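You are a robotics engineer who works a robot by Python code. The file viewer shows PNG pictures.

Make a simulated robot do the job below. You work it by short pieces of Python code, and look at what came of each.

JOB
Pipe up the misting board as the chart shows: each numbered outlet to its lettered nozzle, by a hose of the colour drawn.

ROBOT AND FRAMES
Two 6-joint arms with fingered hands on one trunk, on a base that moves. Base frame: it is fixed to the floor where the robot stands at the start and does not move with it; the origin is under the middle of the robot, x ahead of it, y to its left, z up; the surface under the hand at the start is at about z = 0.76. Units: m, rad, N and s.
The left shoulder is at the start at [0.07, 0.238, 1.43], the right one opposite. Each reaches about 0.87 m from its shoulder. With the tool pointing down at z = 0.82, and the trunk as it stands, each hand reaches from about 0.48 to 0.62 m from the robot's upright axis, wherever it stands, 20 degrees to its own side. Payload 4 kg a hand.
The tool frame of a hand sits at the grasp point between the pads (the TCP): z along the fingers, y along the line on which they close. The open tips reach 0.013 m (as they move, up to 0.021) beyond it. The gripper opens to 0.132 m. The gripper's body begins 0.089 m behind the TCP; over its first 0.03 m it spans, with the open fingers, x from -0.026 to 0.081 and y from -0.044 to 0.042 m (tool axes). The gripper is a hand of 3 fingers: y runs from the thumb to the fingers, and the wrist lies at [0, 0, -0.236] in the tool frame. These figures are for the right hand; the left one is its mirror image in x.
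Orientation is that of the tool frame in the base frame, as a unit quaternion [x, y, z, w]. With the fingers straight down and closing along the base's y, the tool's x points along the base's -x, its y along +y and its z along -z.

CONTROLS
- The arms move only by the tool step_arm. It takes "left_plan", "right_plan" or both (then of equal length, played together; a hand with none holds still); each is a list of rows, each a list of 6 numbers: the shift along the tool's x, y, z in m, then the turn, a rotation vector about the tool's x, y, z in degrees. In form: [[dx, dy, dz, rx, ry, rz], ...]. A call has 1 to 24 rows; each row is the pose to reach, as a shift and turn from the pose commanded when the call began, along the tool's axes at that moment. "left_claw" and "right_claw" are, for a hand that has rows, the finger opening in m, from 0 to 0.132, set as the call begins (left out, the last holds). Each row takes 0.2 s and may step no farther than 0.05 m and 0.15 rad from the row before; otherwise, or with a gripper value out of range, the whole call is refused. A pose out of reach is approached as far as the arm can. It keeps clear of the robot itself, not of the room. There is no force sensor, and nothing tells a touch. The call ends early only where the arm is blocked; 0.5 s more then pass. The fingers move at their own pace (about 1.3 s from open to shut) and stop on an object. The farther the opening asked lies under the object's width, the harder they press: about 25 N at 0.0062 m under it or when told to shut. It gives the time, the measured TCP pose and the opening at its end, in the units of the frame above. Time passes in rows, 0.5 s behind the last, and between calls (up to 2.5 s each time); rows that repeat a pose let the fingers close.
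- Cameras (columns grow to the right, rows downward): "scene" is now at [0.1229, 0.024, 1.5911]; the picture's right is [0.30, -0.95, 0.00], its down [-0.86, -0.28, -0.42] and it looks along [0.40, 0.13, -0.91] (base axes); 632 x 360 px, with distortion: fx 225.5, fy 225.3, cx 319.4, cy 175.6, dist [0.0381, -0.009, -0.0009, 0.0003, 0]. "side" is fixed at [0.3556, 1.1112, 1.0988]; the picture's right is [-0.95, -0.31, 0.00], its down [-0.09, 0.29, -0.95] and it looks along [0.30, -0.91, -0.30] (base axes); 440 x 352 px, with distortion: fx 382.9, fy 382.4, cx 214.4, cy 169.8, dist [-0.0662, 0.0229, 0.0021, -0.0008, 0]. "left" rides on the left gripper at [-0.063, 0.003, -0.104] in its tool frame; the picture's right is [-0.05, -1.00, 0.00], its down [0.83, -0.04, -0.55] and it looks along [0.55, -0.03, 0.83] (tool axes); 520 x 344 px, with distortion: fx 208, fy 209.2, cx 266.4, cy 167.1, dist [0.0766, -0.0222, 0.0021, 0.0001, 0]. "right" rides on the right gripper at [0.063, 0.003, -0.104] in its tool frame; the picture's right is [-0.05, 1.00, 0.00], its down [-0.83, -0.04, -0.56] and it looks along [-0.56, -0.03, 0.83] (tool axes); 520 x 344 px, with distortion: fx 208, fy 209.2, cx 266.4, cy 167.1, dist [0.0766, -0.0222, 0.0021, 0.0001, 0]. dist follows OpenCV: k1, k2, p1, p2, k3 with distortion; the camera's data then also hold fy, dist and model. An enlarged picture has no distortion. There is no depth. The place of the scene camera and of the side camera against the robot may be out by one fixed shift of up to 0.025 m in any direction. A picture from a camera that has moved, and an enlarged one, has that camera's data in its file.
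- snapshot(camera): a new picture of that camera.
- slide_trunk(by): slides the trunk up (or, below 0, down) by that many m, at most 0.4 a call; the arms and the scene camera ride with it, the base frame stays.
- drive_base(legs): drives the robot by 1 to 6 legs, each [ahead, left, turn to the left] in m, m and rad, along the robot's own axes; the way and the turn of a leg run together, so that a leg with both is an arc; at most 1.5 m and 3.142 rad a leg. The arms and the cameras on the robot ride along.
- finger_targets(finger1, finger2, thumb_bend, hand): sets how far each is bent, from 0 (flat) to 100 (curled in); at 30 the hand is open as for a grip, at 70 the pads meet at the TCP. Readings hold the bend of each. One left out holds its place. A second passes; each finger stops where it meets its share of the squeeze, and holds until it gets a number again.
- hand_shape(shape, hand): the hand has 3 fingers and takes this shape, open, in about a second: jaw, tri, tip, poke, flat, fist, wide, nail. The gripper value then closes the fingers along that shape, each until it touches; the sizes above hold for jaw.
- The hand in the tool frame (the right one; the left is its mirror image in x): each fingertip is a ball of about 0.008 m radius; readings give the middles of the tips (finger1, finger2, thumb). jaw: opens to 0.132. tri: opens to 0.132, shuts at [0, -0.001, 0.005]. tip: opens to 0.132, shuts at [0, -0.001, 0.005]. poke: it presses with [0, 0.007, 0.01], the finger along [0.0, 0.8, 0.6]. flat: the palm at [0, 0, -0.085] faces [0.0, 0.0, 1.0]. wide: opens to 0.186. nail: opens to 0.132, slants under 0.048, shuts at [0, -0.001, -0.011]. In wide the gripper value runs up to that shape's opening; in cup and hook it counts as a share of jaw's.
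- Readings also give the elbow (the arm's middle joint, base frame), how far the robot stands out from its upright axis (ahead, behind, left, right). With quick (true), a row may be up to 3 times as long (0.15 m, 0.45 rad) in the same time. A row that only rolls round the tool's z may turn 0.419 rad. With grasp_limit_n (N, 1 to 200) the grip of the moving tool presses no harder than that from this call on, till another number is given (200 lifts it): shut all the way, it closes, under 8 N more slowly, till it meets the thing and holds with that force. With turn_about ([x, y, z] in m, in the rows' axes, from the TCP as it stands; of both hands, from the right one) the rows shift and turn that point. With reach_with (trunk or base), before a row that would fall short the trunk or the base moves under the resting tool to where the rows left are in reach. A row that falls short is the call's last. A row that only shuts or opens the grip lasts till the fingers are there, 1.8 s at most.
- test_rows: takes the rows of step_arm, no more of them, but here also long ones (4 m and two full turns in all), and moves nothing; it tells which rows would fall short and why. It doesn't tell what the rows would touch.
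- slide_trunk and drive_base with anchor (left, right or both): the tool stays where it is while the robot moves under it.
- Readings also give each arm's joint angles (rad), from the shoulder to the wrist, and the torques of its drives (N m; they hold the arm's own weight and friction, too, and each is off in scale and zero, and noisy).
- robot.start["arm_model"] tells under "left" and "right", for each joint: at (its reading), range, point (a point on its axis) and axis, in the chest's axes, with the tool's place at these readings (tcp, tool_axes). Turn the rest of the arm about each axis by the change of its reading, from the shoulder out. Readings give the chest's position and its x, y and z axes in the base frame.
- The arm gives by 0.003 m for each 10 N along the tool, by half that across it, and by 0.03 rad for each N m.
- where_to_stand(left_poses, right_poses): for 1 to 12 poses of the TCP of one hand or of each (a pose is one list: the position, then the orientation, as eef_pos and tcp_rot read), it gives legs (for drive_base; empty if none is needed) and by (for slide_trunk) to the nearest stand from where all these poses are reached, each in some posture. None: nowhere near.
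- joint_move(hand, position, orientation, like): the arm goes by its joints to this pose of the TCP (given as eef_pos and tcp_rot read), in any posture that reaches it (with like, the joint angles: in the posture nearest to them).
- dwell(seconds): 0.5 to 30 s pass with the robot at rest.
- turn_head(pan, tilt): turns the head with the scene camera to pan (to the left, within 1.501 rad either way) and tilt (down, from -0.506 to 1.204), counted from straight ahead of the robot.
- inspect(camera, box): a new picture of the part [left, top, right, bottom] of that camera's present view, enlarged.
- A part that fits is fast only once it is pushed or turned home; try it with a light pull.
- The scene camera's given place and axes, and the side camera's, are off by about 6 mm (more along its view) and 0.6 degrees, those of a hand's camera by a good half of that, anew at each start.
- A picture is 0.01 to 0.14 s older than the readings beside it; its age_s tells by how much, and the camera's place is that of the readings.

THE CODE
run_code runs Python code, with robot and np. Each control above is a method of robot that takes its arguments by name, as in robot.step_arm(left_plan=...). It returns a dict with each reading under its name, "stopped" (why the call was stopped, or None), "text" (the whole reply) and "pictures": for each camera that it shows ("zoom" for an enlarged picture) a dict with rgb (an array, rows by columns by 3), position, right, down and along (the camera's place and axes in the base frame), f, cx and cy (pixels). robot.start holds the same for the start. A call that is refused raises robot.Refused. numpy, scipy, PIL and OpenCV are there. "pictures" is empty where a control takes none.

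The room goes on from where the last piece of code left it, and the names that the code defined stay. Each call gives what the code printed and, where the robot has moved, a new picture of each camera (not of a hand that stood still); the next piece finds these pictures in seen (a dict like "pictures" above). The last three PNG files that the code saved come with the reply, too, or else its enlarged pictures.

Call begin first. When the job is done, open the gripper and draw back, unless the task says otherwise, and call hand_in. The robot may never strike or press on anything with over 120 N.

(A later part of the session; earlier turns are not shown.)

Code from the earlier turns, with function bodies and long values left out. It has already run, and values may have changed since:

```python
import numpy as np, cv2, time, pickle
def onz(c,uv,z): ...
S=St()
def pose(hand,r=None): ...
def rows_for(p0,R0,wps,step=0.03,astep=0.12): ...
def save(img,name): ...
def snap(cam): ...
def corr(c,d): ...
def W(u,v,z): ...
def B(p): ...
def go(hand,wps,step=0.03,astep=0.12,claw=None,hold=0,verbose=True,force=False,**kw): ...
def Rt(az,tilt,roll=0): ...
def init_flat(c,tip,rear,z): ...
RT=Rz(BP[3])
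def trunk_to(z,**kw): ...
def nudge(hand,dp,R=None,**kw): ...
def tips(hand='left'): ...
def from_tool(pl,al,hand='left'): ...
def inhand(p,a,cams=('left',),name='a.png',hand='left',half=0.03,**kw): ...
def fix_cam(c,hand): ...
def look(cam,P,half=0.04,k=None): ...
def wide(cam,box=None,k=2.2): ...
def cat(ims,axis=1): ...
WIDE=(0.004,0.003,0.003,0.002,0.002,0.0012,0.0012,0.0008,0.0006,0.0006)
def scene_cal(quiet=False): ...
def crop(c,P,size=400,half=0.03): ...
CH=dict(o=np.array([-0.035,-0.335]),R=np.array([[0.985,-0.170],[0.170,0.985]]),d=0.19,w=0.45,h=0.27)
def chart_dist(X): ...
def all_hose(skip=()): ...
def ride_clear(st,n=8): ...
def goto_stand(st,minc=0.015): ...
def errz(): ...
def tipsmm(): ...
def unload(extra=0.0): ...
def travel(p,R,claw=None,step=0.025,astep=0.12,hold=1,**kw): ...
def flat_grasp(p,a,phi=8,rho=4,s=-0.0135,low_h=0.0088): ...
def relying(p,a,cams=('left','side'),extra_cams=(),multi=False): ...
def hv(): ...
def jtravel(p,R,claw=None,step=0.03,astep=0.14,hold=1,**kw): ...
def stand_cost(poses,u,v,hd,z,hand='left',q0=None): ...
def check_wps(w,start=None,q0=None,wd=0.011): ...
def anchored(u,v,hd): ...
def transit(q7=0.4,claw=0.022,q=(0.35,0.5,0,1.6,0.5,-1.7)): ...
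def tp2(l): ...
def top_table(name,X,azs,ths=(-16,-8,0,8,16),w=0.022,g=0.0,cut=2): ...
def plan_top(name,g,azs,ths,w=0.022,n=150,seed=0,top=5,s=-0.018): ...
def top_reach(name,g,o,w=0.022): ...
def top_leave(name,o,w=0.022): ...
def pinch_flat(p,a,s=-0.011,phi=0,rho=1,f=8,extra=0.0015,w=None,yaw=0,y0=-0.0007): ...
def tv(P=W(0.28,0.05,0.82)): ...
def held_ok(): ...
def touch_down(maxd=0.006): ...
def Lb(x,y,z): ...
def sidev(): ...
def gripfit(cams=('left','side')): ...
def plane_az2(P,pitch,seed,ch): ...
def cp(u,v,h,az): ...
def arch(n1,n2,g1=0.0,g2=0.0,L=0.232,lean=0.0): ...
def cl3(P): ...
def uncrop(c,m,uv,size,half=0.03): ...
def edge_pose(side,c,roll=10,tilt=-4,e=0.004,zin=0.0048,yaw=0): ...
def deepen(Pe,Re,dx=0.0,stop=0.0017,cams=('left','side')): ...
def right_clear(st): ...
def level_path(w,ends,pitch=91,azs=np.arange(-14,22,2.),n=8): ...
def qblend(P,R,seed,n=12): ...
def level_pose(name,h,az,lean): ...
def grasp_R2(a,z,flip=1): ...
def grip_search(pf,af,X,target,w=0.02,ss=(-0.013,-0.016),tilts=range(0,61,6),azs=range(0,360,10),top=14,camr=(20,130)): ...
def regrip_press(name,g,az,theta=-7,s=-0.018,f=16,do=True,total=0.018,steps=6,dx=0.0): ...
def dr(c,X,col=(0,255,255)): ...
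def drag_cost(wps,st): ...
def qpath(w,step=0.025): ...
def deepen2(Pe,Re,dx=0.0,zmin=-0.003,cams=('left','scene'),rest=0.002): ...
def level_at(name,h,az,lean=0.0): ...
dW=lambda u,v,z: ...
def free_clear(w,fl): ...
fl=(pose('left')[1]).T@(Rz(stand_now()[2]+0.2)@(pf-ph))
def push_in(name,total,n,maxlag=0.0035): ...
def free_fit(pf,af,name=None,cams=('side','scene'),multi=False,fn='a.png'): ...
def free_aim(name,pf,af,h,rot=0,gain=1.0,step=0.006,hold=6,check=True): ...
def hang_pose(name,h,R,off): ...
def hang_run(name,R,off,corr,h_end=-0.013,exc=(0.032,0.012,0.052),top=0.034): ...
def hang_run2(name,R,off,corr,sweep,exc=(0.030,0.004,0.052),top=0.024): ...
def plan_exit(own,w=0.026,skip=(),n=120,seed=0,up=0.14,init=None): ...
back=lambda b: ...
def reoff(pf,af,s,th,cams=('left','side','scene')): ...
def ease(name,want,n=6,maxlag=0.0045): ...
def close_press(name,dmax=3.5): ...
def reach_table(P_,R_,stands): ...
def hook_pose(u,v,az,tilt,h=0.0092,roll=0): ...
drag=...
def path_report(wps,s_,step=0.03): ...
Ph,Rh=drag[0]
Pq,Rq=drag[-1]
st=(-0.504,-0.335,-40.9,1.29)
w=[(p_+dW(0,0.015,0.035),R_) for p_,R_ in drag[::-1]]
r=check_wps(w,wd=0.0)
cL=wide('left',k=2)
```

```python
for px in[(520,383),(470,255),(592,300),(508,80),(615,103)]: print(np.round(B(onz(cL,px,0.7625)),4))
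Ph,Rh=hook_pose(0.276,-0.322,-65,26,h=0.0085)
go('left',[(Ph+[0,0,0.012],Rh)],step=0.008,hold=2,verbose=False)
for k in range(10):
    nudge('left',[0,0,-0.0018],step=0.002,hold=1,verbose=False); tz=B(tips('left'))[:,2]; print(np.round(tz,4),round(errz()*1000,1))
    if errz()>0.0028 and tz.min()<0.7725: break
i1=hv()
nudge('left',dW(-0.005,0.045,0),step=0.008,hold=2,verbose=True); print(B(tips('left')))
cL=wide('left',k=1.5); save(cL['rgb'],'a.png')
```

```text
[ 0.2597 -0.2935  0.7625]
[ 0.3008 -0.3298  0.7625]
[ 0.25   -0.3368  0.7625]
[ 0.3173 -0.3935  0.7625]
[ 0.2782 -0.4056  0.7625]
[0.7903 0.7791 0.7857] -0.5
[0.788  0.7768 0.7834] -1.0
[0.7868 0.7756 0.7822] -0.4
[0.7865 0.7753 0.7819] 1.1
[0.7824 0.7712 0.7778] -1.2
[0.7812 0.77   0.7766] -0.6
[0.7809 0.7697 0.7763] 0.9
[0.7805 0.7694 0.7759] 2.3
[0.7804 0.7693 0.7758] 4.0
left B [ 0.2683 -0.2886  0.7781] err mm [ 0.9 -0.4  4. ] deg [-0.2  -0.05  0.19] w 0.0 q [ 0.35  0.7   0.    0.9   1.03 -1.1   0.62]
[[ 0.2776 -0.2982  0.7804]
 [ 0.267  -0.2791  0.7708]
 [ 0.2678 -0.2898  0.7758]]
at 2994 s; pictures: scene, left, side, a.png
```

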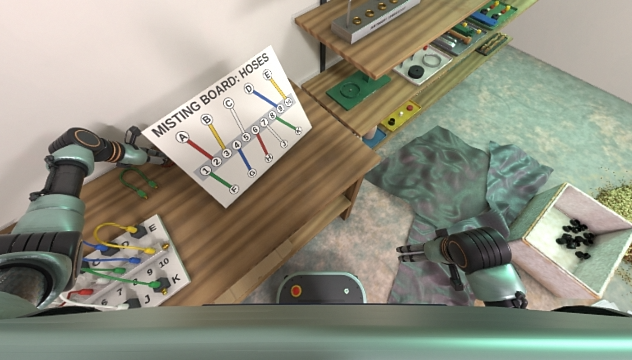

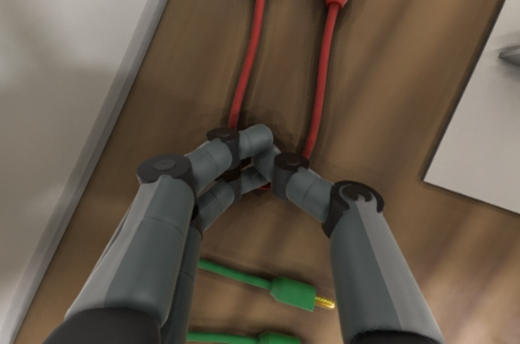

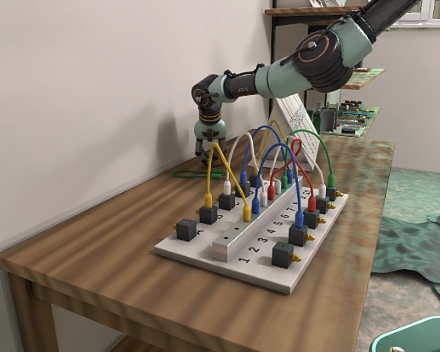

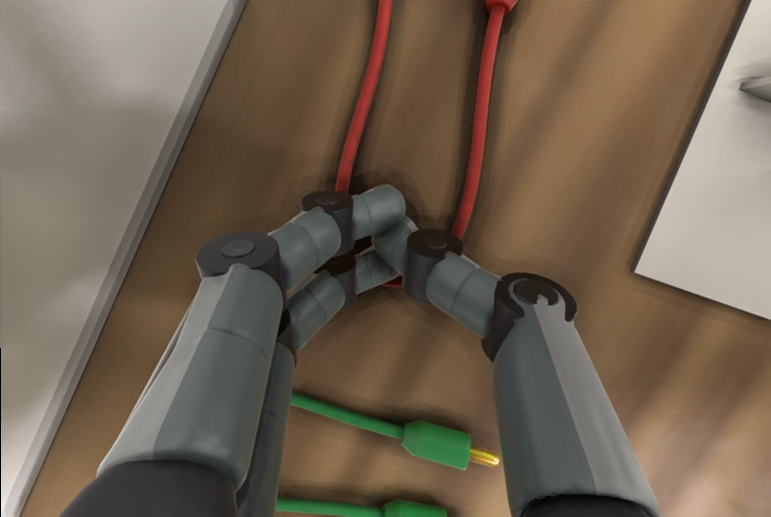

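```python
hc_=0.0085+ (S.cmd['left'][0][2]-Ph[2]); print(hc_); hc_+=0.001
ims=[]
for seg in[[(0.262,-0.258,-65,26),(0.22,-0.255,-65,26)],[(0.17,-0.255,-62,27)],[(0.11,-0.256,-58,26)]]:
    go('left',[hook_pose(*x,h=hc_) for x in seg],step=0.008,hold=0,verbose=False); print(np.round(B(tips('left'))[1],4),round(errz()*1000,1)); ims.append(snap('left')['rgb'])
save(cat(ims),'a.png')
```

```text
0.004299999999999797
[ 0.2169 -0.2547  0.7706] 4.6
[ 0.1655 -0.2557  0.7696] 3.6
[ 0.1085 -0.2565  0.7693] 3.3
at 3000 s; pictures: scene, left, side, a.png
```

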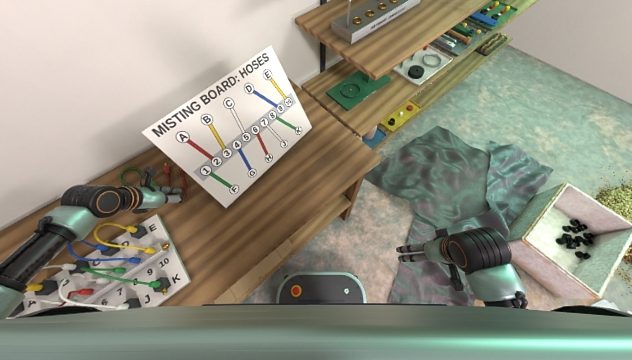

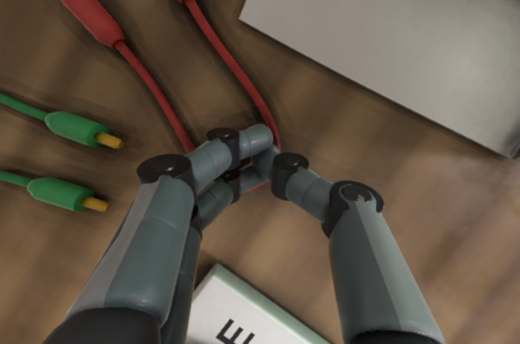

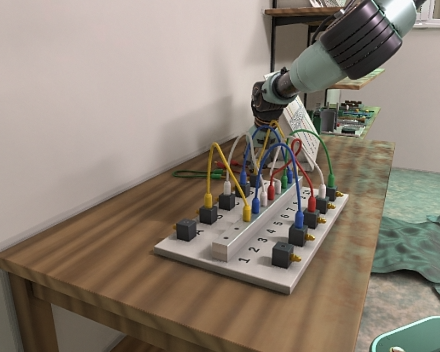

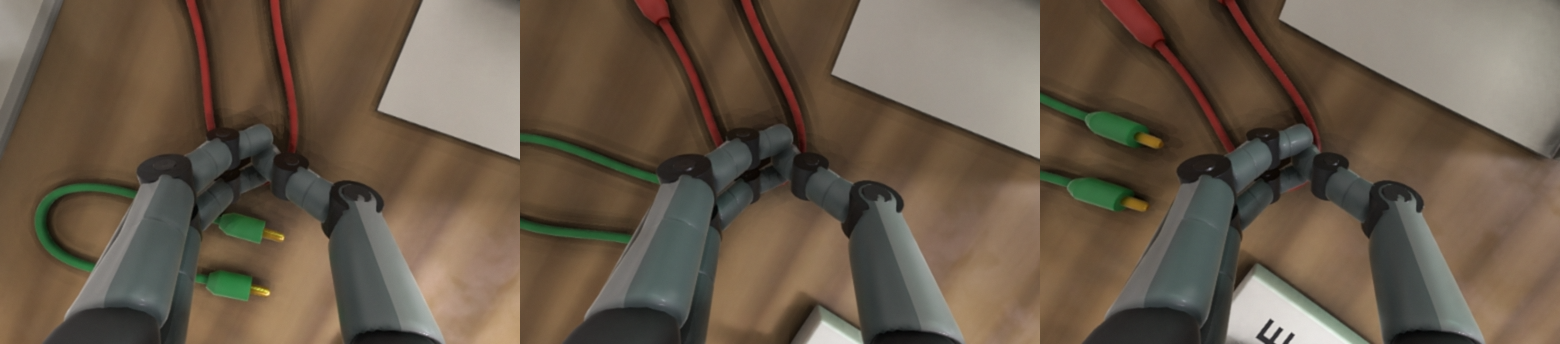

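```python
w=[hook_pose(0.05,-0.256,-55,24,h=hc_),hook_pose(-0.03,-0.262,-50,18,h=hc_),hook_pose(-0.09,-0.28,-50,14,h=hc_),hook_pose(-0.125,-0.305,-50,14,h=hc_)]
qpath(w,0.04); r=check_wps(w,wd=0.0)
```

```text
[ 0.078 -0.268  0.775] [-0.49  0.96  0.    1.81  0.91 -0.8   1.49] 0.0 0.13
[ 0.049 -0.268  0.775] [-0.57  0.96  0.    1.91  0.8  -0.8   1.64] 0.0 0.14
[ 0.009 -0.271  0.774] [-0.61  0.91  0.    2.02  0.67 -0.91  1.77] 0.0 0.14
[-0.03  -0.275  0.774] [-0.64  0.81  0.    2.11  0.55 -1.04  1.84] 0.0 0.13
[-0.06  -0.284  0.773] [-0.64  0.67  0.    2.17  0.47 -1.16  1.79] 0.0 0.13
[-0.089 -0.293  0.773] [-0.64  0.52  0.    2.22  0.37 -1.27  1.73] 0.0 0.15
[-0.107 -0.306  0.773] [-0.64  0.39  0.    2.24  0.29 -1.32  1.65] 0.0 0.13
[-0.124 -0.318  0.773] [-0.65  0.25  0.    2.26  0.2  -1.35  1.57] 0.0 0.14
clear -4.9 hoses 8.7 qc 0.0 [-0.65  0.25  0.    2.26  0.2  -1.35  1.57]
at 3000 s; pictures: none, as the robot has not moved
```

```python
for seg in[w[:2],w[2:]]:
    go('left',seg,step=0.009,hold=0,verbose=False); print(np.round(B(tips('left'))[1],4),round(errz()*1000,1))
nudge('left',dW(0.008,-0.003,0.008),step=0.004,verbose=False); nudge('left',[0,0,0.07],step=0.015,hold=1,claw=0.022,verbose=True)
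cS=look('scene',W(-0.05,-0.28,0.77),0.13); save(cS['rgb'],'a.png'); cL=wide('left',k=1.5)
```

```text
[-0.032  -0.2645  0.769 ] 3.0
[-0.1285 -0.3067  0.7695] 3.4
left B [-0.1142 -0.3204  0.8509] err mm [ 2.2  0.7 -0.2] deg [ 0.1  -0.09  0.2 ] w 0.021 q [-0.61  0.42  0.    2.48  0.31 -1.57  1.75]
at 3010 s; pictures: scene, left, side, a.png
```

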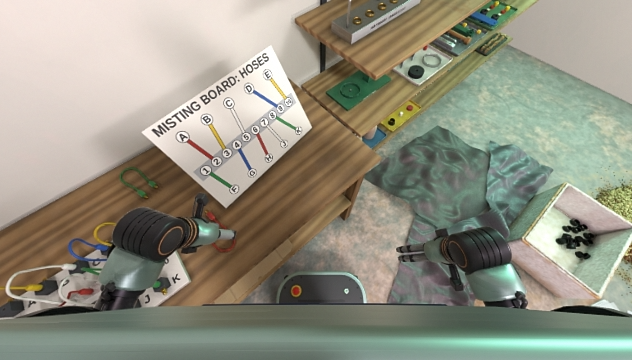

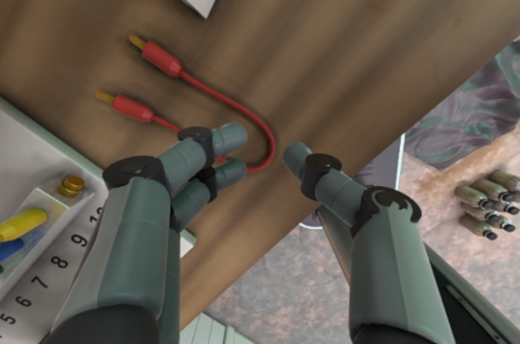

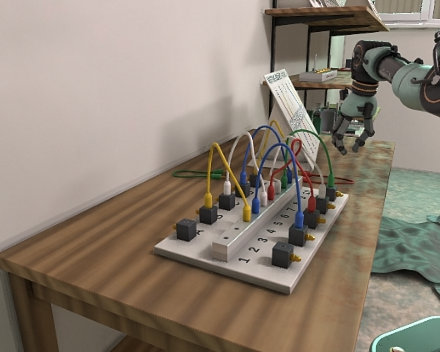

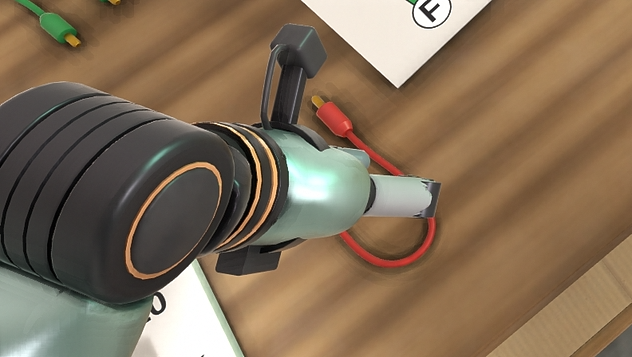

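```python
c_=corr(seen['left'],None) if False else cL
save(cL['rgb'],'a.png'); k=cL['rgb'].shape[1]/520
print(np.round(B(onz(cS,(398,87),0.761)),4))
cl0=fix_cam(snap('left'),'left')
pR,aR=init_flat(cl0,(131,37),(181,72),0.768); pR2,aR2=init_flat(cl0,(97,95),(152,118),0.768)
pR,aR,im=relying(pR,aR,cams=('left','scene'),multi=True); pR2,aR2,im2=relying(pR2,aR2,cams=('left',),multi=True); save(cat([im,im2]),'b.png')
for p_,a_ in[(pR,aR),(pR2,aR2)]:
    pg,Rg,d=flat_grasp(p_,a_,phi=0,rho=1,s=-0.011); sp=hand_spheres(0.02); Xs_=B(pg+sp[:,:3]@Rg.T)
    print(B(p_),a_@RT,'chart',round((chart_dist(Xs_)-sp[:,3]).min()*1000,1),'hoses',round(hose_clear(pg,Rg,all_hose(),0.02)*1000),clearance(pg+[0,0,0.01],Rg,0.02))
```

```text
[-0.0257 -0.3614  0.761 ]
score 3.45 plug B [-0.     -0.3058  0.7676] axis [ 0.99   0.14  -0.004] inl [(56, 68), (2, 70)] shift [[0.1, -0.4]]
score 3.29 plug B [-0.0038 -0.2542  0.7708] axis [0.947 0.252 0.197] inl [(62, 70)] shift []
[-0.     -0.3058  0.7676] [ 0.9901  0.1403 -0.0043] chart -23.4 hoses 97 (np.float64(-0.02106960239826878), 21)
[-0.0038 -0.2542  0.7708] [0.9475 0.2523 0.1967] chart 15.8 hoses 49 (np.float64(0.009870723454810885), 14)
at 3010 s; pictures: a.png, b.png
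```

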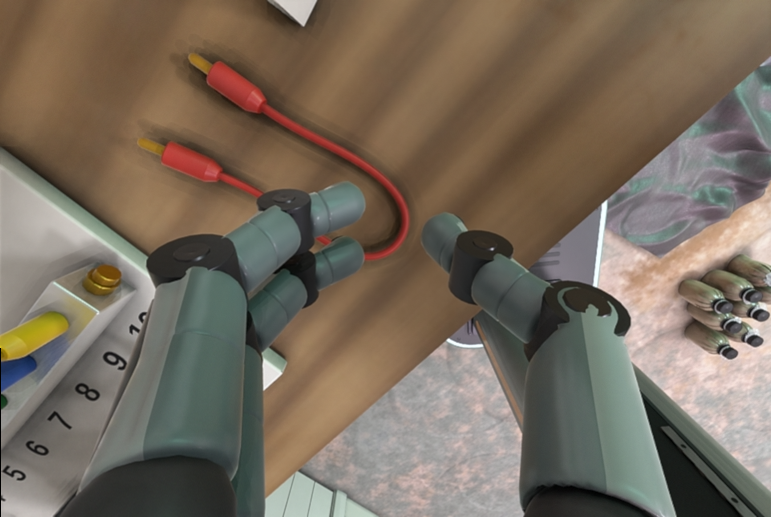

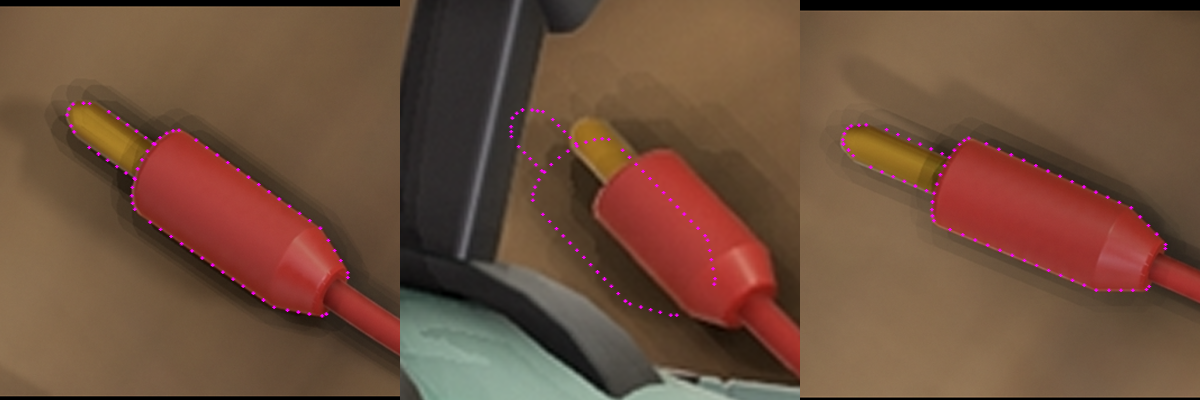

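```python
print(np.round(B(onz(cL,(305,25),0.761)),4),[np.round(B(onz(cL,px,0.7625)),4) for px in[(400,235),(370,255),(402,200)]])
w0=hook_pose(-0.108,-0.298,-50,14,h=0.02); w1=hook_pose(-0.108,-0.298,-50,14,h=hc_+0.0005); w2=hook_pose(-0.175,-0.275,-50,14,h=hc_+0.0005)
qpath([w0,w1,w2],0.04)
go('left',w0,step=0.012,claw=0.0,hold=3,verbose=False); go('left',w1,step=0.003,hold=1,verbose=False); print(np.round(B(tips('left'))[1],4),round(errz()*1000,1))
go('left',w2,step=0.008,verbose=False)
nudge('left',dW(0.008,-0.003,0.008),step=0.004,verbose=False); nudge('left',dW(0.03,0,0.06),step=0.015,hold=1,claw=0.022,verbose=True)
```

```text
[-0.0188 -0.3565  0.761 ] [array([-0.1353, -0.3067,  0.7625]), array([-0.1303, -0.2832,  0.7625]), array([-0.1206, -0.3241,  0.7625])]
[-0.112 -0.316  0.819] [-0.63  0.42  0.    2.38  0.3  -1.46  1.71] 0.0 0.11
[-0.107 -0.311  0.788] [-0.64  0.39  0.    2.28  0.29 -1.37  1.67] 0.0 0.1
[-0.107 -0.311  0.774] [-0.63  0.36  0.    2.24  0.27 -1.33  1.63] 0.0 0.04
[-0.141 -0.3    0.774] [-0.74  0.3   0.    2.3   0.21 -1.29  1.61] 0.0 0.11
[-0.174 -0.288  0.774] [-0.86  0.21  0.    2.34  0.14 -1.23  1.56] 0.0 0.11
[-0.1105 -0.3012  0.7701] 2.0
left B [-0.1363 -0.2909  0.8412] err mm [ 0.2  0.2 -0.4] deg [0.15 0.01 0.09] w 0.0218 q [-0.78  0.58  0.    2.51  0.33 -1.4   1.88]
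at 3018 s; pictures: scene, left, side
```

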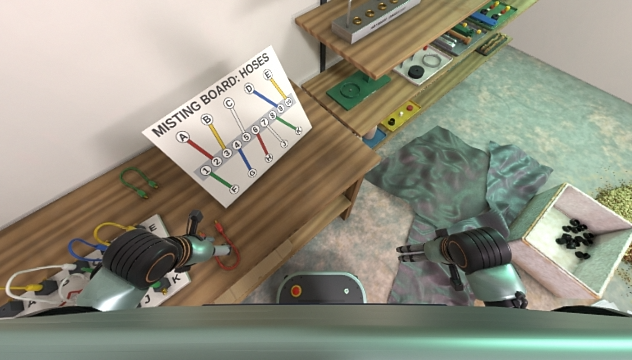

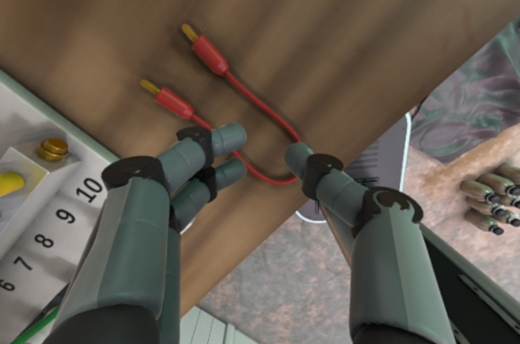

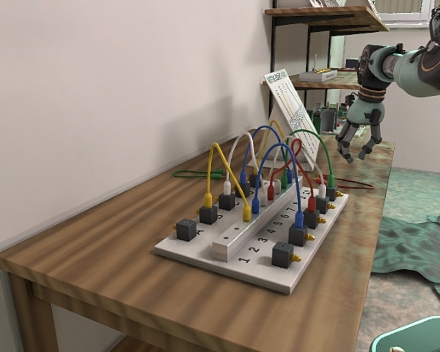

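```python
cl0=fix_cam(snap('left'),'left')
pR,aR=init_flat(cl0,(184,27),(225,72),0.768); pR,aR,im=relying(pR,aR,cams=('left',),multi=True); save(im,'a.png')
CH['o']=np.array([-0.03,-0.345])
pg,Rg,d=flat_grasp(pR,aR,phi=0,rho=1,s=-0.011); sp=hand_spheres(0.02); Xs_=B(pg+sp[:,:3]@Rg.T)
print(B(pR),aR@RT,'chart',round((chart_dist(Xs_)-sp[:,3]).min()*1000,1),'hoses',round(hose_clear(pg,Rg,all_hose(),0.02)*1000))
Pe,Re=edge_pose('back',-0.19,tilt=-6,e=0.0022)
wps=[(pg+[0,0,0.06],Rg),(pg,Rg),(W(0.0,-0.262,0.785),Rt(-165,0)),(W(0.06,-0.228,0.79),Rt(-125,-2)),(Pe+dW(0,-0.03,0.012),Re),(Pe,Re)]
print([(round(clearance(p_,R_,0.012)[0]*1000),round(hose_clear(p_,R_,all_hose(),0.012)*1000)) for p_,R_ in rows_for(*wps[0],wps[1:],0.03,0.2)])
hp=all_hose()
for s_ in[(-0.52,-0.51,-26,1.34),(-0.52,-0.48,-20,1.32),(-0.52,-0.48,-15,1.30),(-0.53,-0.48,-8,1.28),(-0.53,-0.48,-3,1.24)]: print(path_report(wps,s_))
```

```text
score 3.51 plug B [-0.0509 -0.3092  0.7673] axis [ 0.998 -0.063  0.003] inl [(58, 70)] shift []
[-0.0509 -0.3092  0.7673] [ 0.998  -0.0631  0.0026] chart 13.6 hoses 104
[(26, 104), (0, 105), (3, 86), (7, 69), (11, 55), (12, 51), (13, 49), (14, 48), (15, 41), (17, 42), (9, 47), (14, 54), (6, 41), (0, 27)]
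(0.0, (-0.52, -0.51, -26, 1.34), array([-0.38,  0.58,  0.  ,  0.91,  0.51, -1.6 , -1.05]), array([ 0.31,  0.75,  0.  ,  1.99,  0.71, -1.4 ,  0.09]), np.float64(0.035), np.float64(0.076))
(0.0, (-0.52, -0.48, -20, 1.32), array([-0.16,  0.32,  0.  ,  0.93,  0.3 , -1.8 , -1.21]), array([ 0.46,  0.5 ,  0.  ,  1.98,  0.47, -1.58,  0.06]), np.float64(0.035), np.float64(0.066))
(np.float64(0.56), (-0.52, -0.48, -15, 1.3), array([-0.07,  0.19,  0.  ,  0.9 ,  0.18, -1.92, -1.32]), array([ 0.57,  0.38,  0.  ,  1.97,  0.35, -1.66,  0.01]), np.float64(0.035), np.float64(0.064))
(np.float64(1.43), (-0.53, -0.48, -8, 1.28), array([ 0.07,  0.01,  0.  ,  0.66,  0.02, -2.  , -1.49]), array([ 0.78,  0.23,  0.  ,  1.89,  0.16, -1.63, -0.05]), np.float64(0.035), np.float64(0.071))
(np.float64(7.69), (-0.53, -0.48, -3, 1.24), array([ 0.15, -0.18,  0.  ,  0.64, -0.2 , -2.01, -1.65]), array([ 0.88,  0.13,  0.  ,  1.92,  0.05, -1.69, -0.07]), np.float64(0.035), np.float64(0.066))
at 3018 s; pictures: a.png
```

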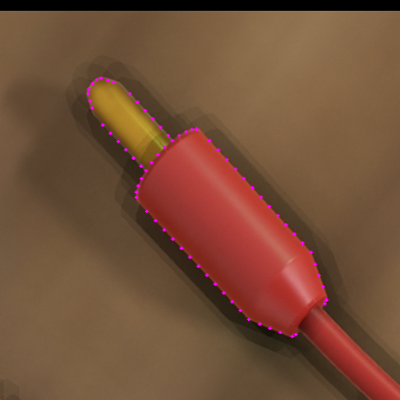

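```python
st=(-0.52,-0.48,-20,1.32)
w=[(W(-0.12,-0.42,0.84),Rt(-70,10))]; r=check_wps(w,wd=0.022); assert r['qc']<5 and r['c']>0.01
go('left',w,step=0.02,verbose=False); print(ride_clear(st)); goto_stand(st)
travel(pg+dW(-0.005,0.003,0.06),Rg,hold=2)
pR,aR,im=relying(pR,aR,cams=('left',),multi=True); save(im,'a.png')
```

```text
clear 63.1 hoses 123.6 qc 4.3 [-0.29 -0.2   0.    2.26 -0.1  -1.82  0.96]
Traceback (most recent call last):
  File "code566", line 3, in <module>
    go('left',w,step=0.02,verbose=False); print(ride_clear(st)); goto_stand(st)
    ~~^^^^^^^^^^^^^^^^^^^^^^^^^^^^^^^^^^
MoveErr: STOPPED None ["left hand out of reach, approached as far as the arm can: row 7 (row 7: the arm would meet the robot's body; short by 0.008 m and 0.017 rad)"] at [ 0.3235 -0.0011  0.8396]
at 3020 s; pictures: scene, left, side
```

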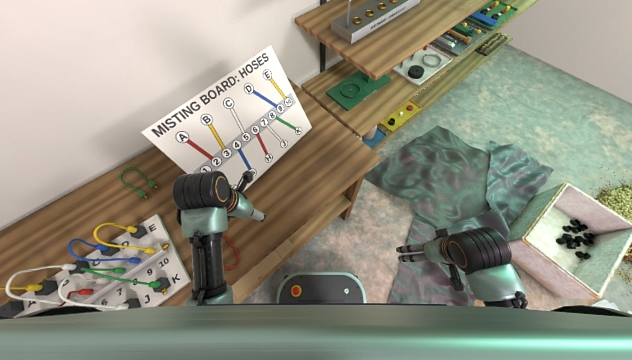

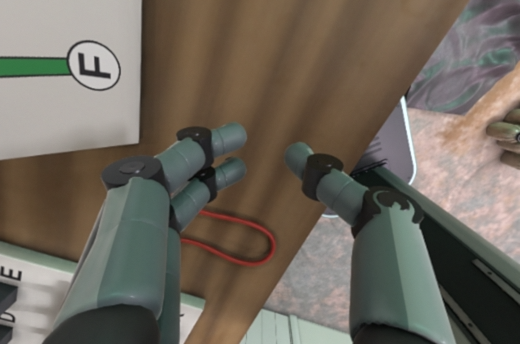

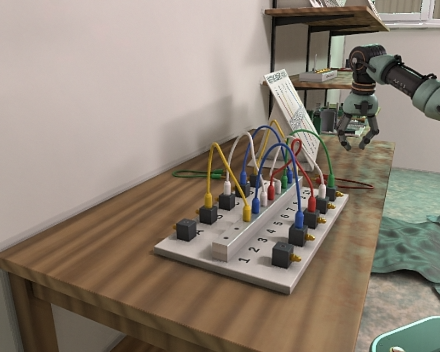

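```python
print(ride_clear(st)); goto_stand(st); print(B(pose('left')[0]))
w=[(W(-0.11,-0.33,0.84),Rt(-120,0)),(pg+dW(-0.005,0.003,0.06),Rg)]; r=check_wps(w,wd=0.022); assert r['qc']<3 and r['c']>0.01
go('left',w,step=0.02,astep=0.12,hold=2,verbose=True)
pR,aR,im=relying(pR,aR,cams=('left',),multi=True); save(im,'a.png')
```

```text
[np.float64(0.08701651577342998), np.float64(0.09474391803974441)]
chest z 1.3197
base B [-0.5199 -0.485 ] hd -20.48
[-0.1337 -0.4192  0.8717]
clear 45.9 hoses 106.0 qc 1.1 [-0.16  0.43  0.    1.98  0.45 -1.78 -1.1 ]
left B [-0.0671 -0.3037  0.8333] err mm [-0.3  1.7 -0.7] deg [-0.15 -0.11  0.19] w 0.0217 q [-0.17  0.44  0.    2.    0.46 -1.78 -1.09]
score 3.63 plug B [-0.0503 -0.3086  0.7668] axis [ 0.998 -0.063  0.018] inl [(63, 68)] shift []
at 3029 s; pictures: scene, right, left, side, a.png
```

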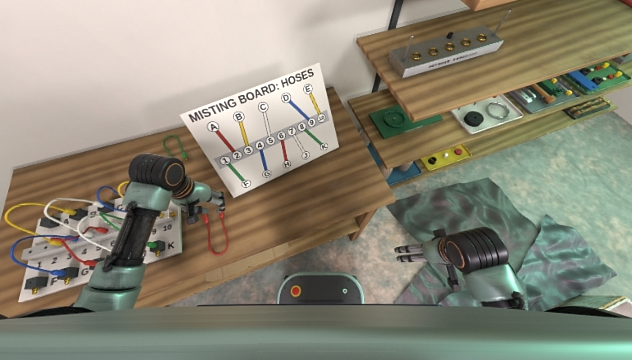

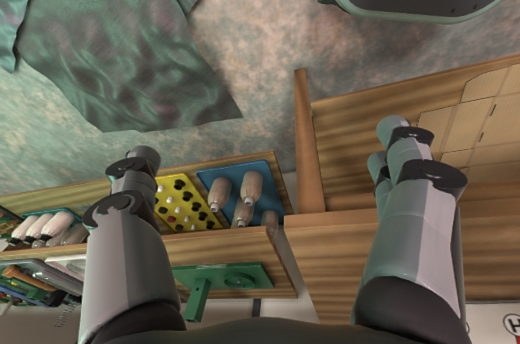

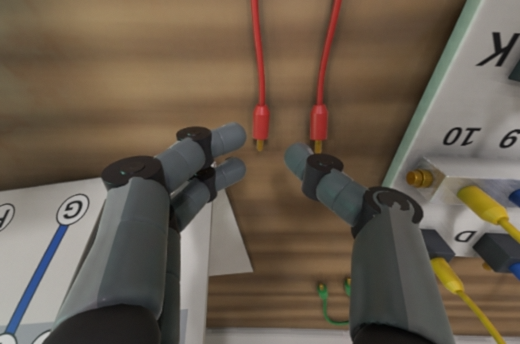

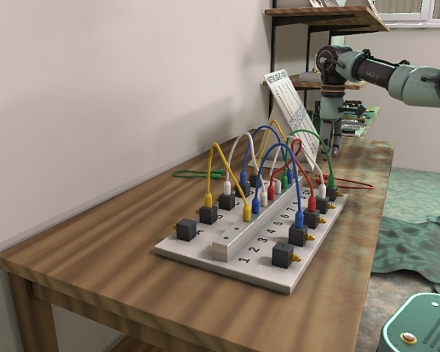

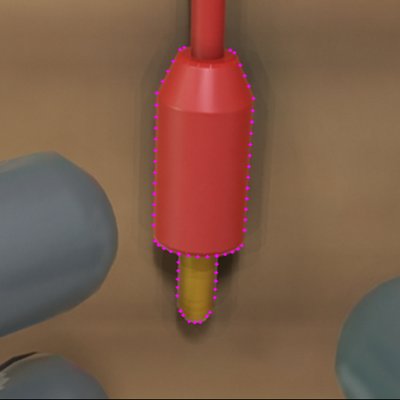

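```python
p,a,ims=pinch_flat(pR,aR,w=0.02); save(cat(ims),'b.png')
assert S.r['left_width']>0.006
unload(); p0,R0=S.cmd['left']
w=[(p0+[0,0,0.008],R0),(W(-0.005,-0.272,0.785),Rt(-168,0)),(W(0.065,-0.232,0.79),Rt(-125,-2)),(Pe+dW(0,-0.03,0.012),Re),(Pe+[0,0,0.008],Re)]
r=check_wps(w); assert r['qc']<3 and r['c']>0.003
go('left',w,step=0.016,astep=0.07,hold=1,verbose=False); i1=gripfit(('left',)); save(i1,'a.png')
```

```text
tips z [0.769  0.7688 0.7695] lag 0.2 grip point in tool [ 0.8 -0.3  7.3] a [1. 0. 0.] [(51, 68)]
z [0.7737 0.7734 0.7741] lag 3.6
grip 0.0108 [68.0, 69.0, 65.0] [[-12.6, 10.8, 4.7], [12.2, 10.0, 4.0], [0.4, -14.7, 4.2]]
held: grip point [ 0.9 -2.5  7.4] a [ 1.   -0.06 -0.01] tips z [0.77   0.7708 0.7702] [(32, 50)]
clear 4.0 hoses 25.8 qc 0.0 [ 0.47  0.5   0.    0.94  0.34 -1.65  0.01]
t 3044.8 w 0.0111 mid [ 2.6 -2.2 10.1] a [ 0.996 -0.074 -0.042] [(34, 47)]
at 3045 s; pictures: scene, left, side, b.png, a.png
```

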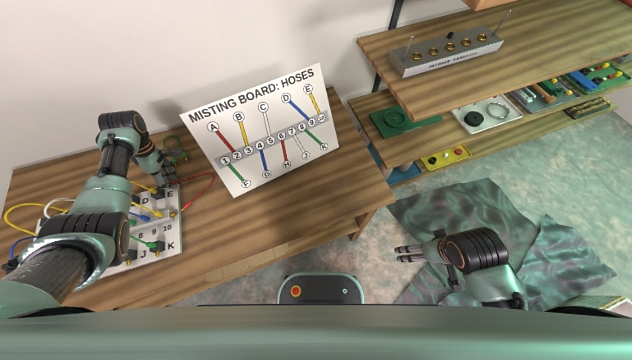

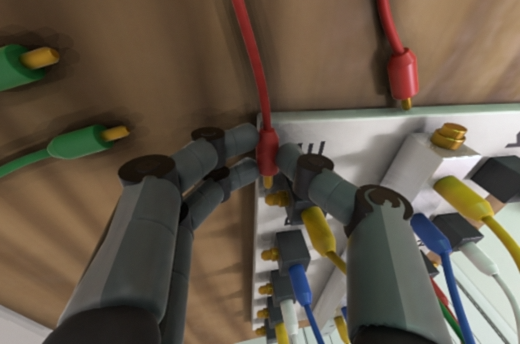

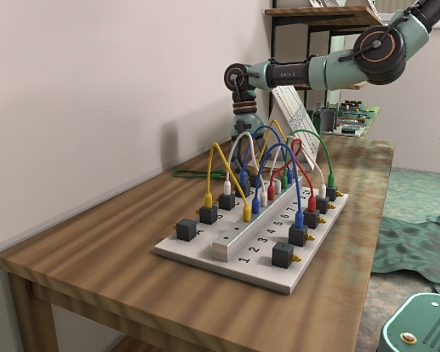

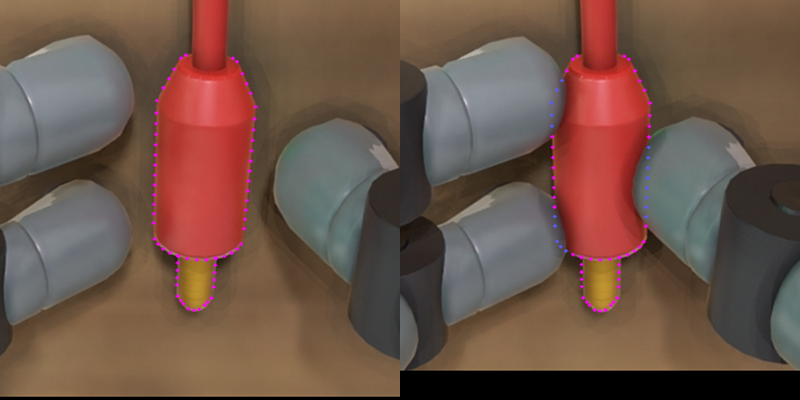

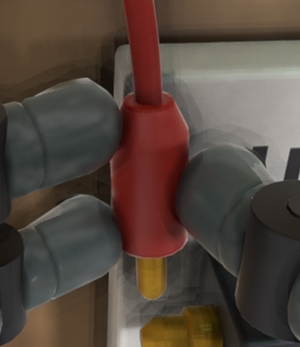

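```python
p,a=deepen2(Pe,Re,dx=0.0015,zmin=-0.002,rest=0.0025)
```

```text
[0.8732 1.1221 3.2593] -0.1
grip 0.0165 [65.0, 65.0, 65.0] [[-12.1, 15.6, 5.1], [11.9, 15.3, 4.7], [0.7, -18.1, 3.6]]
above goal 2.9 lag -0.5 tips z [0.7809 0.7837 0.7894]
above goal 2.2 lag 0.1 tips z [0.7802 0.783  0.7888]
above goal 2.0 lag 1.2 tips z [0.78   0.7828 0.7875]
above goal 0.7 lag 1.2 tips z [0.7787 0.7815 0.7862]
above goal 0.7 lag 2.5 tips z [0.7787 0.7815 0.7862]
grip 0.0112 [68.0, 69.0, 66.0] [[-12.5, 12.2, 4.4], [12.1, 9.6, 4.8], [1.1, -16.6, 3.9]]
[ 0.3782  1.0511 -0.3407] 2.8
plug B [ 0.0972 -0.1606  0.7876] axis [-0.019  0.982  0.187] inl [(34, 50), (15, 26)] shift [[-0.2, -0.1]]
tool p [12.5 -2.   3.6] a [ 0.9927 -0.0971 -0.072 ] theta 94.1 z at x=0: 4.5
tips s [-26.2  -2.4 -11.2] r [12.8 12.7 12.6]
mid [ 1.6 -1.   4.4] 0.0092 [[-12.3, 13.2, 4.7], [11.5, 10.7, 5.2], [0.1, -13.4, 3.4]]
at 3056 s; pictures: scene, left, side, a.png
```

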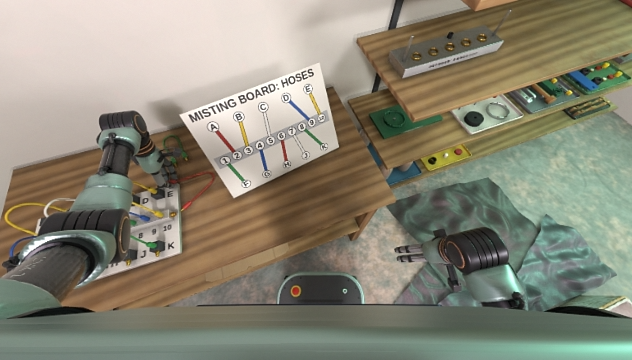

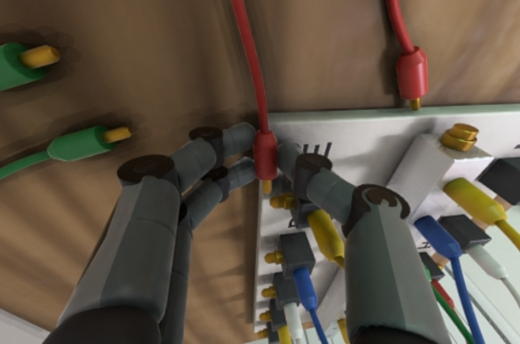

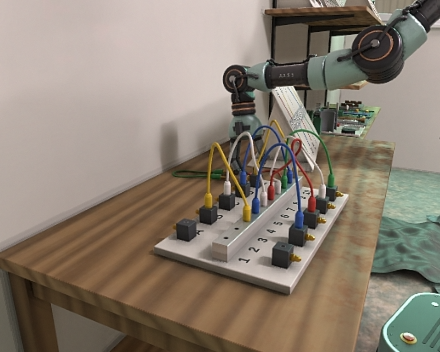

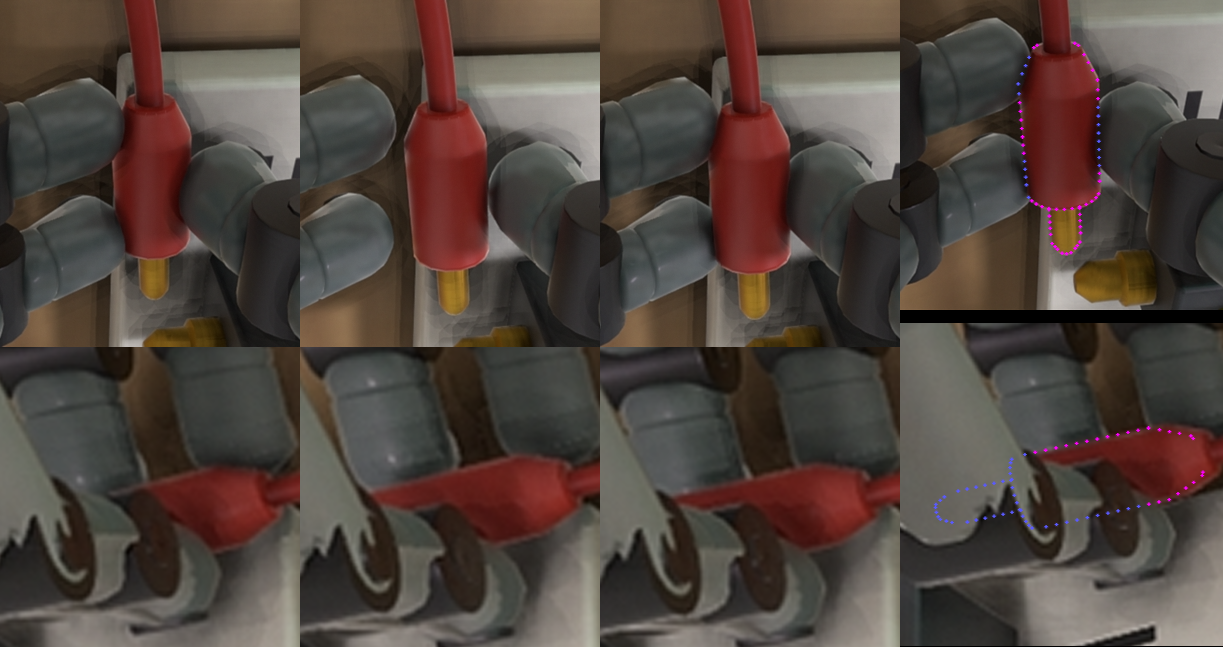

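```python
Pe2=Pe+Re[:,0]*[1,1,0]*0.0015
p,a=deepen2(Pe2,Re,dx=0.0018,zmin=-0.002,rest=0.001)
```

```text
[0.4506 1.9099 2.1593] -0.9
grip 0.0153 [65.0, 65.0, 65.0] [[-12.4, 14.8, 5.0], [11.6, 16.2, 4.7], [0.9, -17.5, 5.3]]
above goal 1.7 lag -1.4 tips z [0.7799 0.7823 0.7865]
above goal 1.2 lag -0.6 tips z [0.7794 0.7818 0.7876]
above goal -0.5 lag -1.0 tips z [0.7777 0.7801 0.7859]
above goal -0.5 lag 0.3 tips z [0.7777 0.7801 0.7859]
above goal 1.2 lag 3.3 tips z [0.7794 0.7818 0.7873]
grip 0.0089 [68.0, 69.0, 66.0] [[-12.3, 10.9, 5.3], [12.1, 10.1, 5.5], [-0.3, -15.7, 4.0]]
[0.7192 2.1505 1.1593] 4.6
plug B [ 0.0967 -0.1591  0.791 ] axis [0.027 0.979 0.201] inl [(36, 53), (11, 28)] shift [[-0.1, -0.3]]
tool p [11.8 -2.4  3.8] a [ 0.9939 -0.0563 -0.0944] theta 95.4 z at x=0: 4.9
tips s [-24.7  -0.7 -10.7] r [13.3 13.1 13.3]
mid [ 0.9 -1.8  4.8] 0.0085 [[-11.9, 12.3, 6.3], [12.0, 10.7, 4.9], [0.4, -15.1, 4.3]]
at 3066 s; pictures: scene, side, a.png
```

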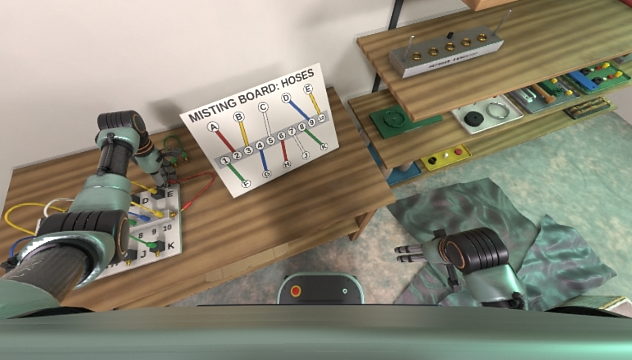

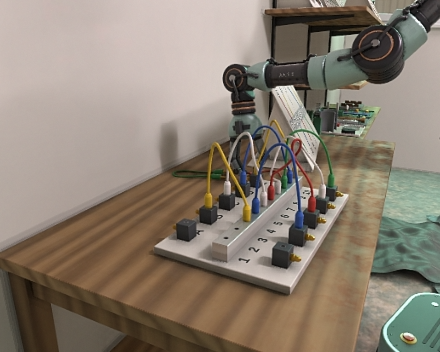

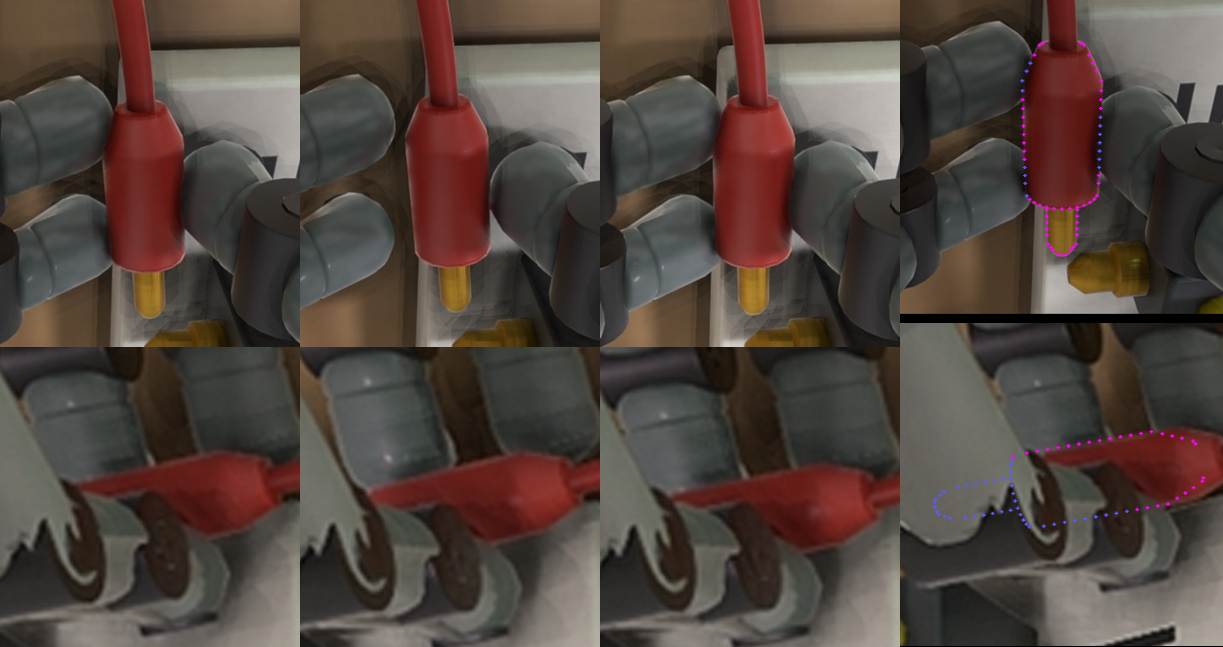

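```python
p0,R0=S.cmd['left']; P1=W(0.085,-0.205,0.803)
go('left',[(p0+[0,0,0.008],R0),(P1,R0)],step=0.01,verbose=False)
trunk_to(1.24,anchor='left'); anchored(-0.53,-0.48,-3)
i0=gripfit(('left',))
mids=[(W(0.06,-0.225,0.85),Rt(-70,15)),(W(0.035,-0.235,0.91),Rt(-35,40))]
w=level_path(mids,[W(0.04,-0.24,0.965),W(0.04,-0.225,0.965)],azs=np.arange(-14,10,1.)); r=check_wps(w)
assert r['qc']<3 and r['c']>0.005 and r['hc']>0.004
go('left',w,step=0.02,astep=0.11,hold=2,verbose=False); i1=gripfit(('left',)); P=pose('left')[0]
save(cat([i0,i1,crop(look('side',P,0.16),P,347,0.16),crop(look('scene',P,0.16),P,347,0.16)]),'a.png')
```

```text
chest z 1.2426
None [-0.53  -0.478 -2.434  1.242] [ 0.0842 -0.2004  0.8012] [ 0.83  0.08  0.    0.79 -0.07 -1.79 -0.07]
t 3073.3 w 0.0088 mid [ 0.8 -1.8  4.4] a [ 0.996 -0.039 -0.083] [(45, 53)]
mid q [ 0.13  0.52  0.    1.97  0.81 -1.38  1.25] end az -6.0 [-0.29  0.2   0.    2.05 -0.01 -0.17  1.77] [ 0.04  -0.24   0.965]
clear 19.2 hoses 16.5 qc 0.4 [-0.29  0.2   0.    2.05 -0.01 -0.17  1.77]
t 3080.5 w 0.0089 mid [ 0.8 -1.8  4.4] a [ 0.996 -0.031 -0.082] [(44, 53)]
at 3082 s; pictures: scene, right, left, side, a.png
```

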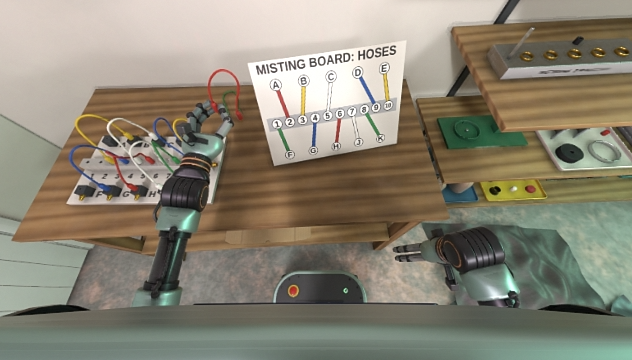

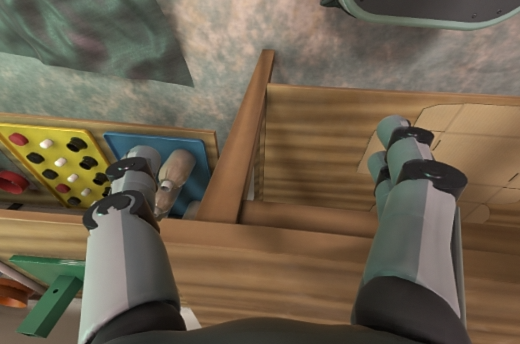

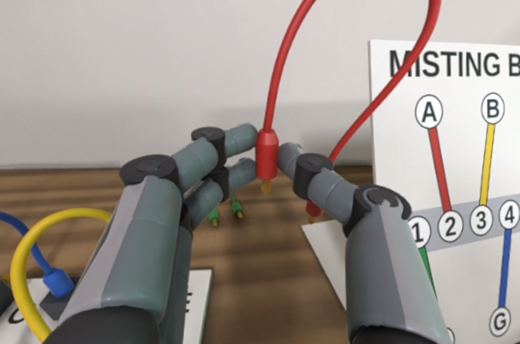

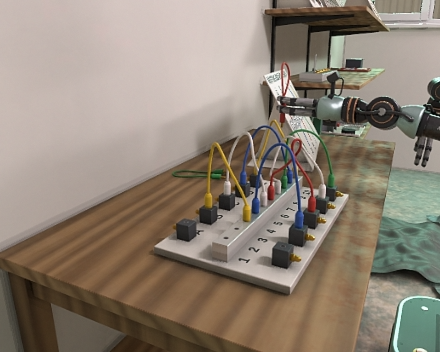

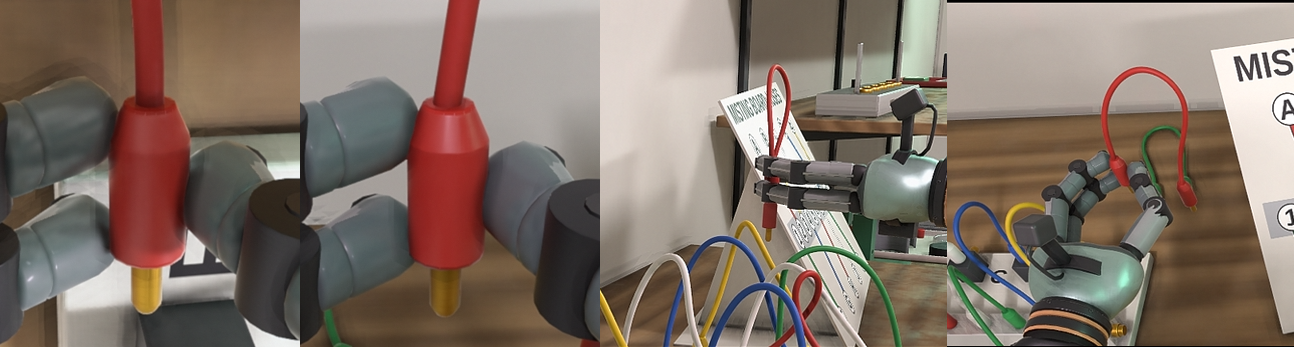

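```python
goto_stand((-0.60,-0.045,0,1.39)); st_=(-0.62,0.04,-16,1.39); goto_stand(st_); print(B(pose('left')[0])); i0=gripfit(('left',))
P_,R_=level_at('F',0.20,-42,0.03)
w=qblend(P_+dW(-0.02,0.05,0),R_,[-0.4,0.35,0,1.7,-0.4,0.5,2.2]); P2_,_=level_at('F',0.085,-42,0.03); w+=[(P2_+dW(-0.02,0.035,0),R_)]
r=check_wps(w); print(free_clear(w,fl)); assert r['qc']<3 and r['c']>0.02 and free_clear(w,fl)>0.025
go('left',w,step=0.018,astep=0.06,hold=4,verbose=True)
P=pose('left')[0]+dW(0,-0.03,-0.01); scene_cal(quiet=True)
cs_=look('side',P,0.11); cc_=look('scene',P,0.11)
p,a=from_tool(S.pl,S.al); p,a=inhand(p,a,cams=('left','scene','side'),rngs=WIDE,name='b.png')
save(cat([cs_['rgb'],cc_['rgb'][:352]]),'a.png')
```

```text
chest z 1.3877
base B [-0.5999 -0.0432] hd -0.49
base B [-0.6178  0.0407] hd -15.78
[-0.0101  0.146   1.1129]
t 3091.0 w 0.0095 mid [ 0.6 -1.5  3.6] a [ 0.996 -0.037 -0.08 ] [(51, 53)]
q [-0.29  0.2   0.    2.05 -0.04 -0.17  1.8 ] -> [-0.63  0.72  0.    1.8   0.09  0.59  2.  ] 0.0
clear 94.5 hoses 97.5 qc 1.1 [-0.38  0.41  0.    1.32 -0.34  0.87  2.15]
0.050422845901740745
left B [-0.1166  0.2126  0.9163] err mm [ 0.4 -2.7 -0.5] deg [-0.16 -0.06  0.04] w 0.0096 q [-0.39  0.4   0.    1.32 -0.33  0.87  2.14]
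plug B [-0.1156  0.2101  0.9054] axis [ 0.02   0.011 -1.   ] inl [(46, 55), (35, 38), (16, 18)] shift [[0.5, -0.4], [0.2, -0.2]]
tool p [11.  -1.8  1.6] a [ 0.9976 -0.0349 -0.0598] theta 93.4 z at x=0: 2.3
tips s [-22.9   0.4 -10.2] r [13.4 12.9 13.9]
at 3098 s; pictures: scene, right, left, side, b.png, a.png
```

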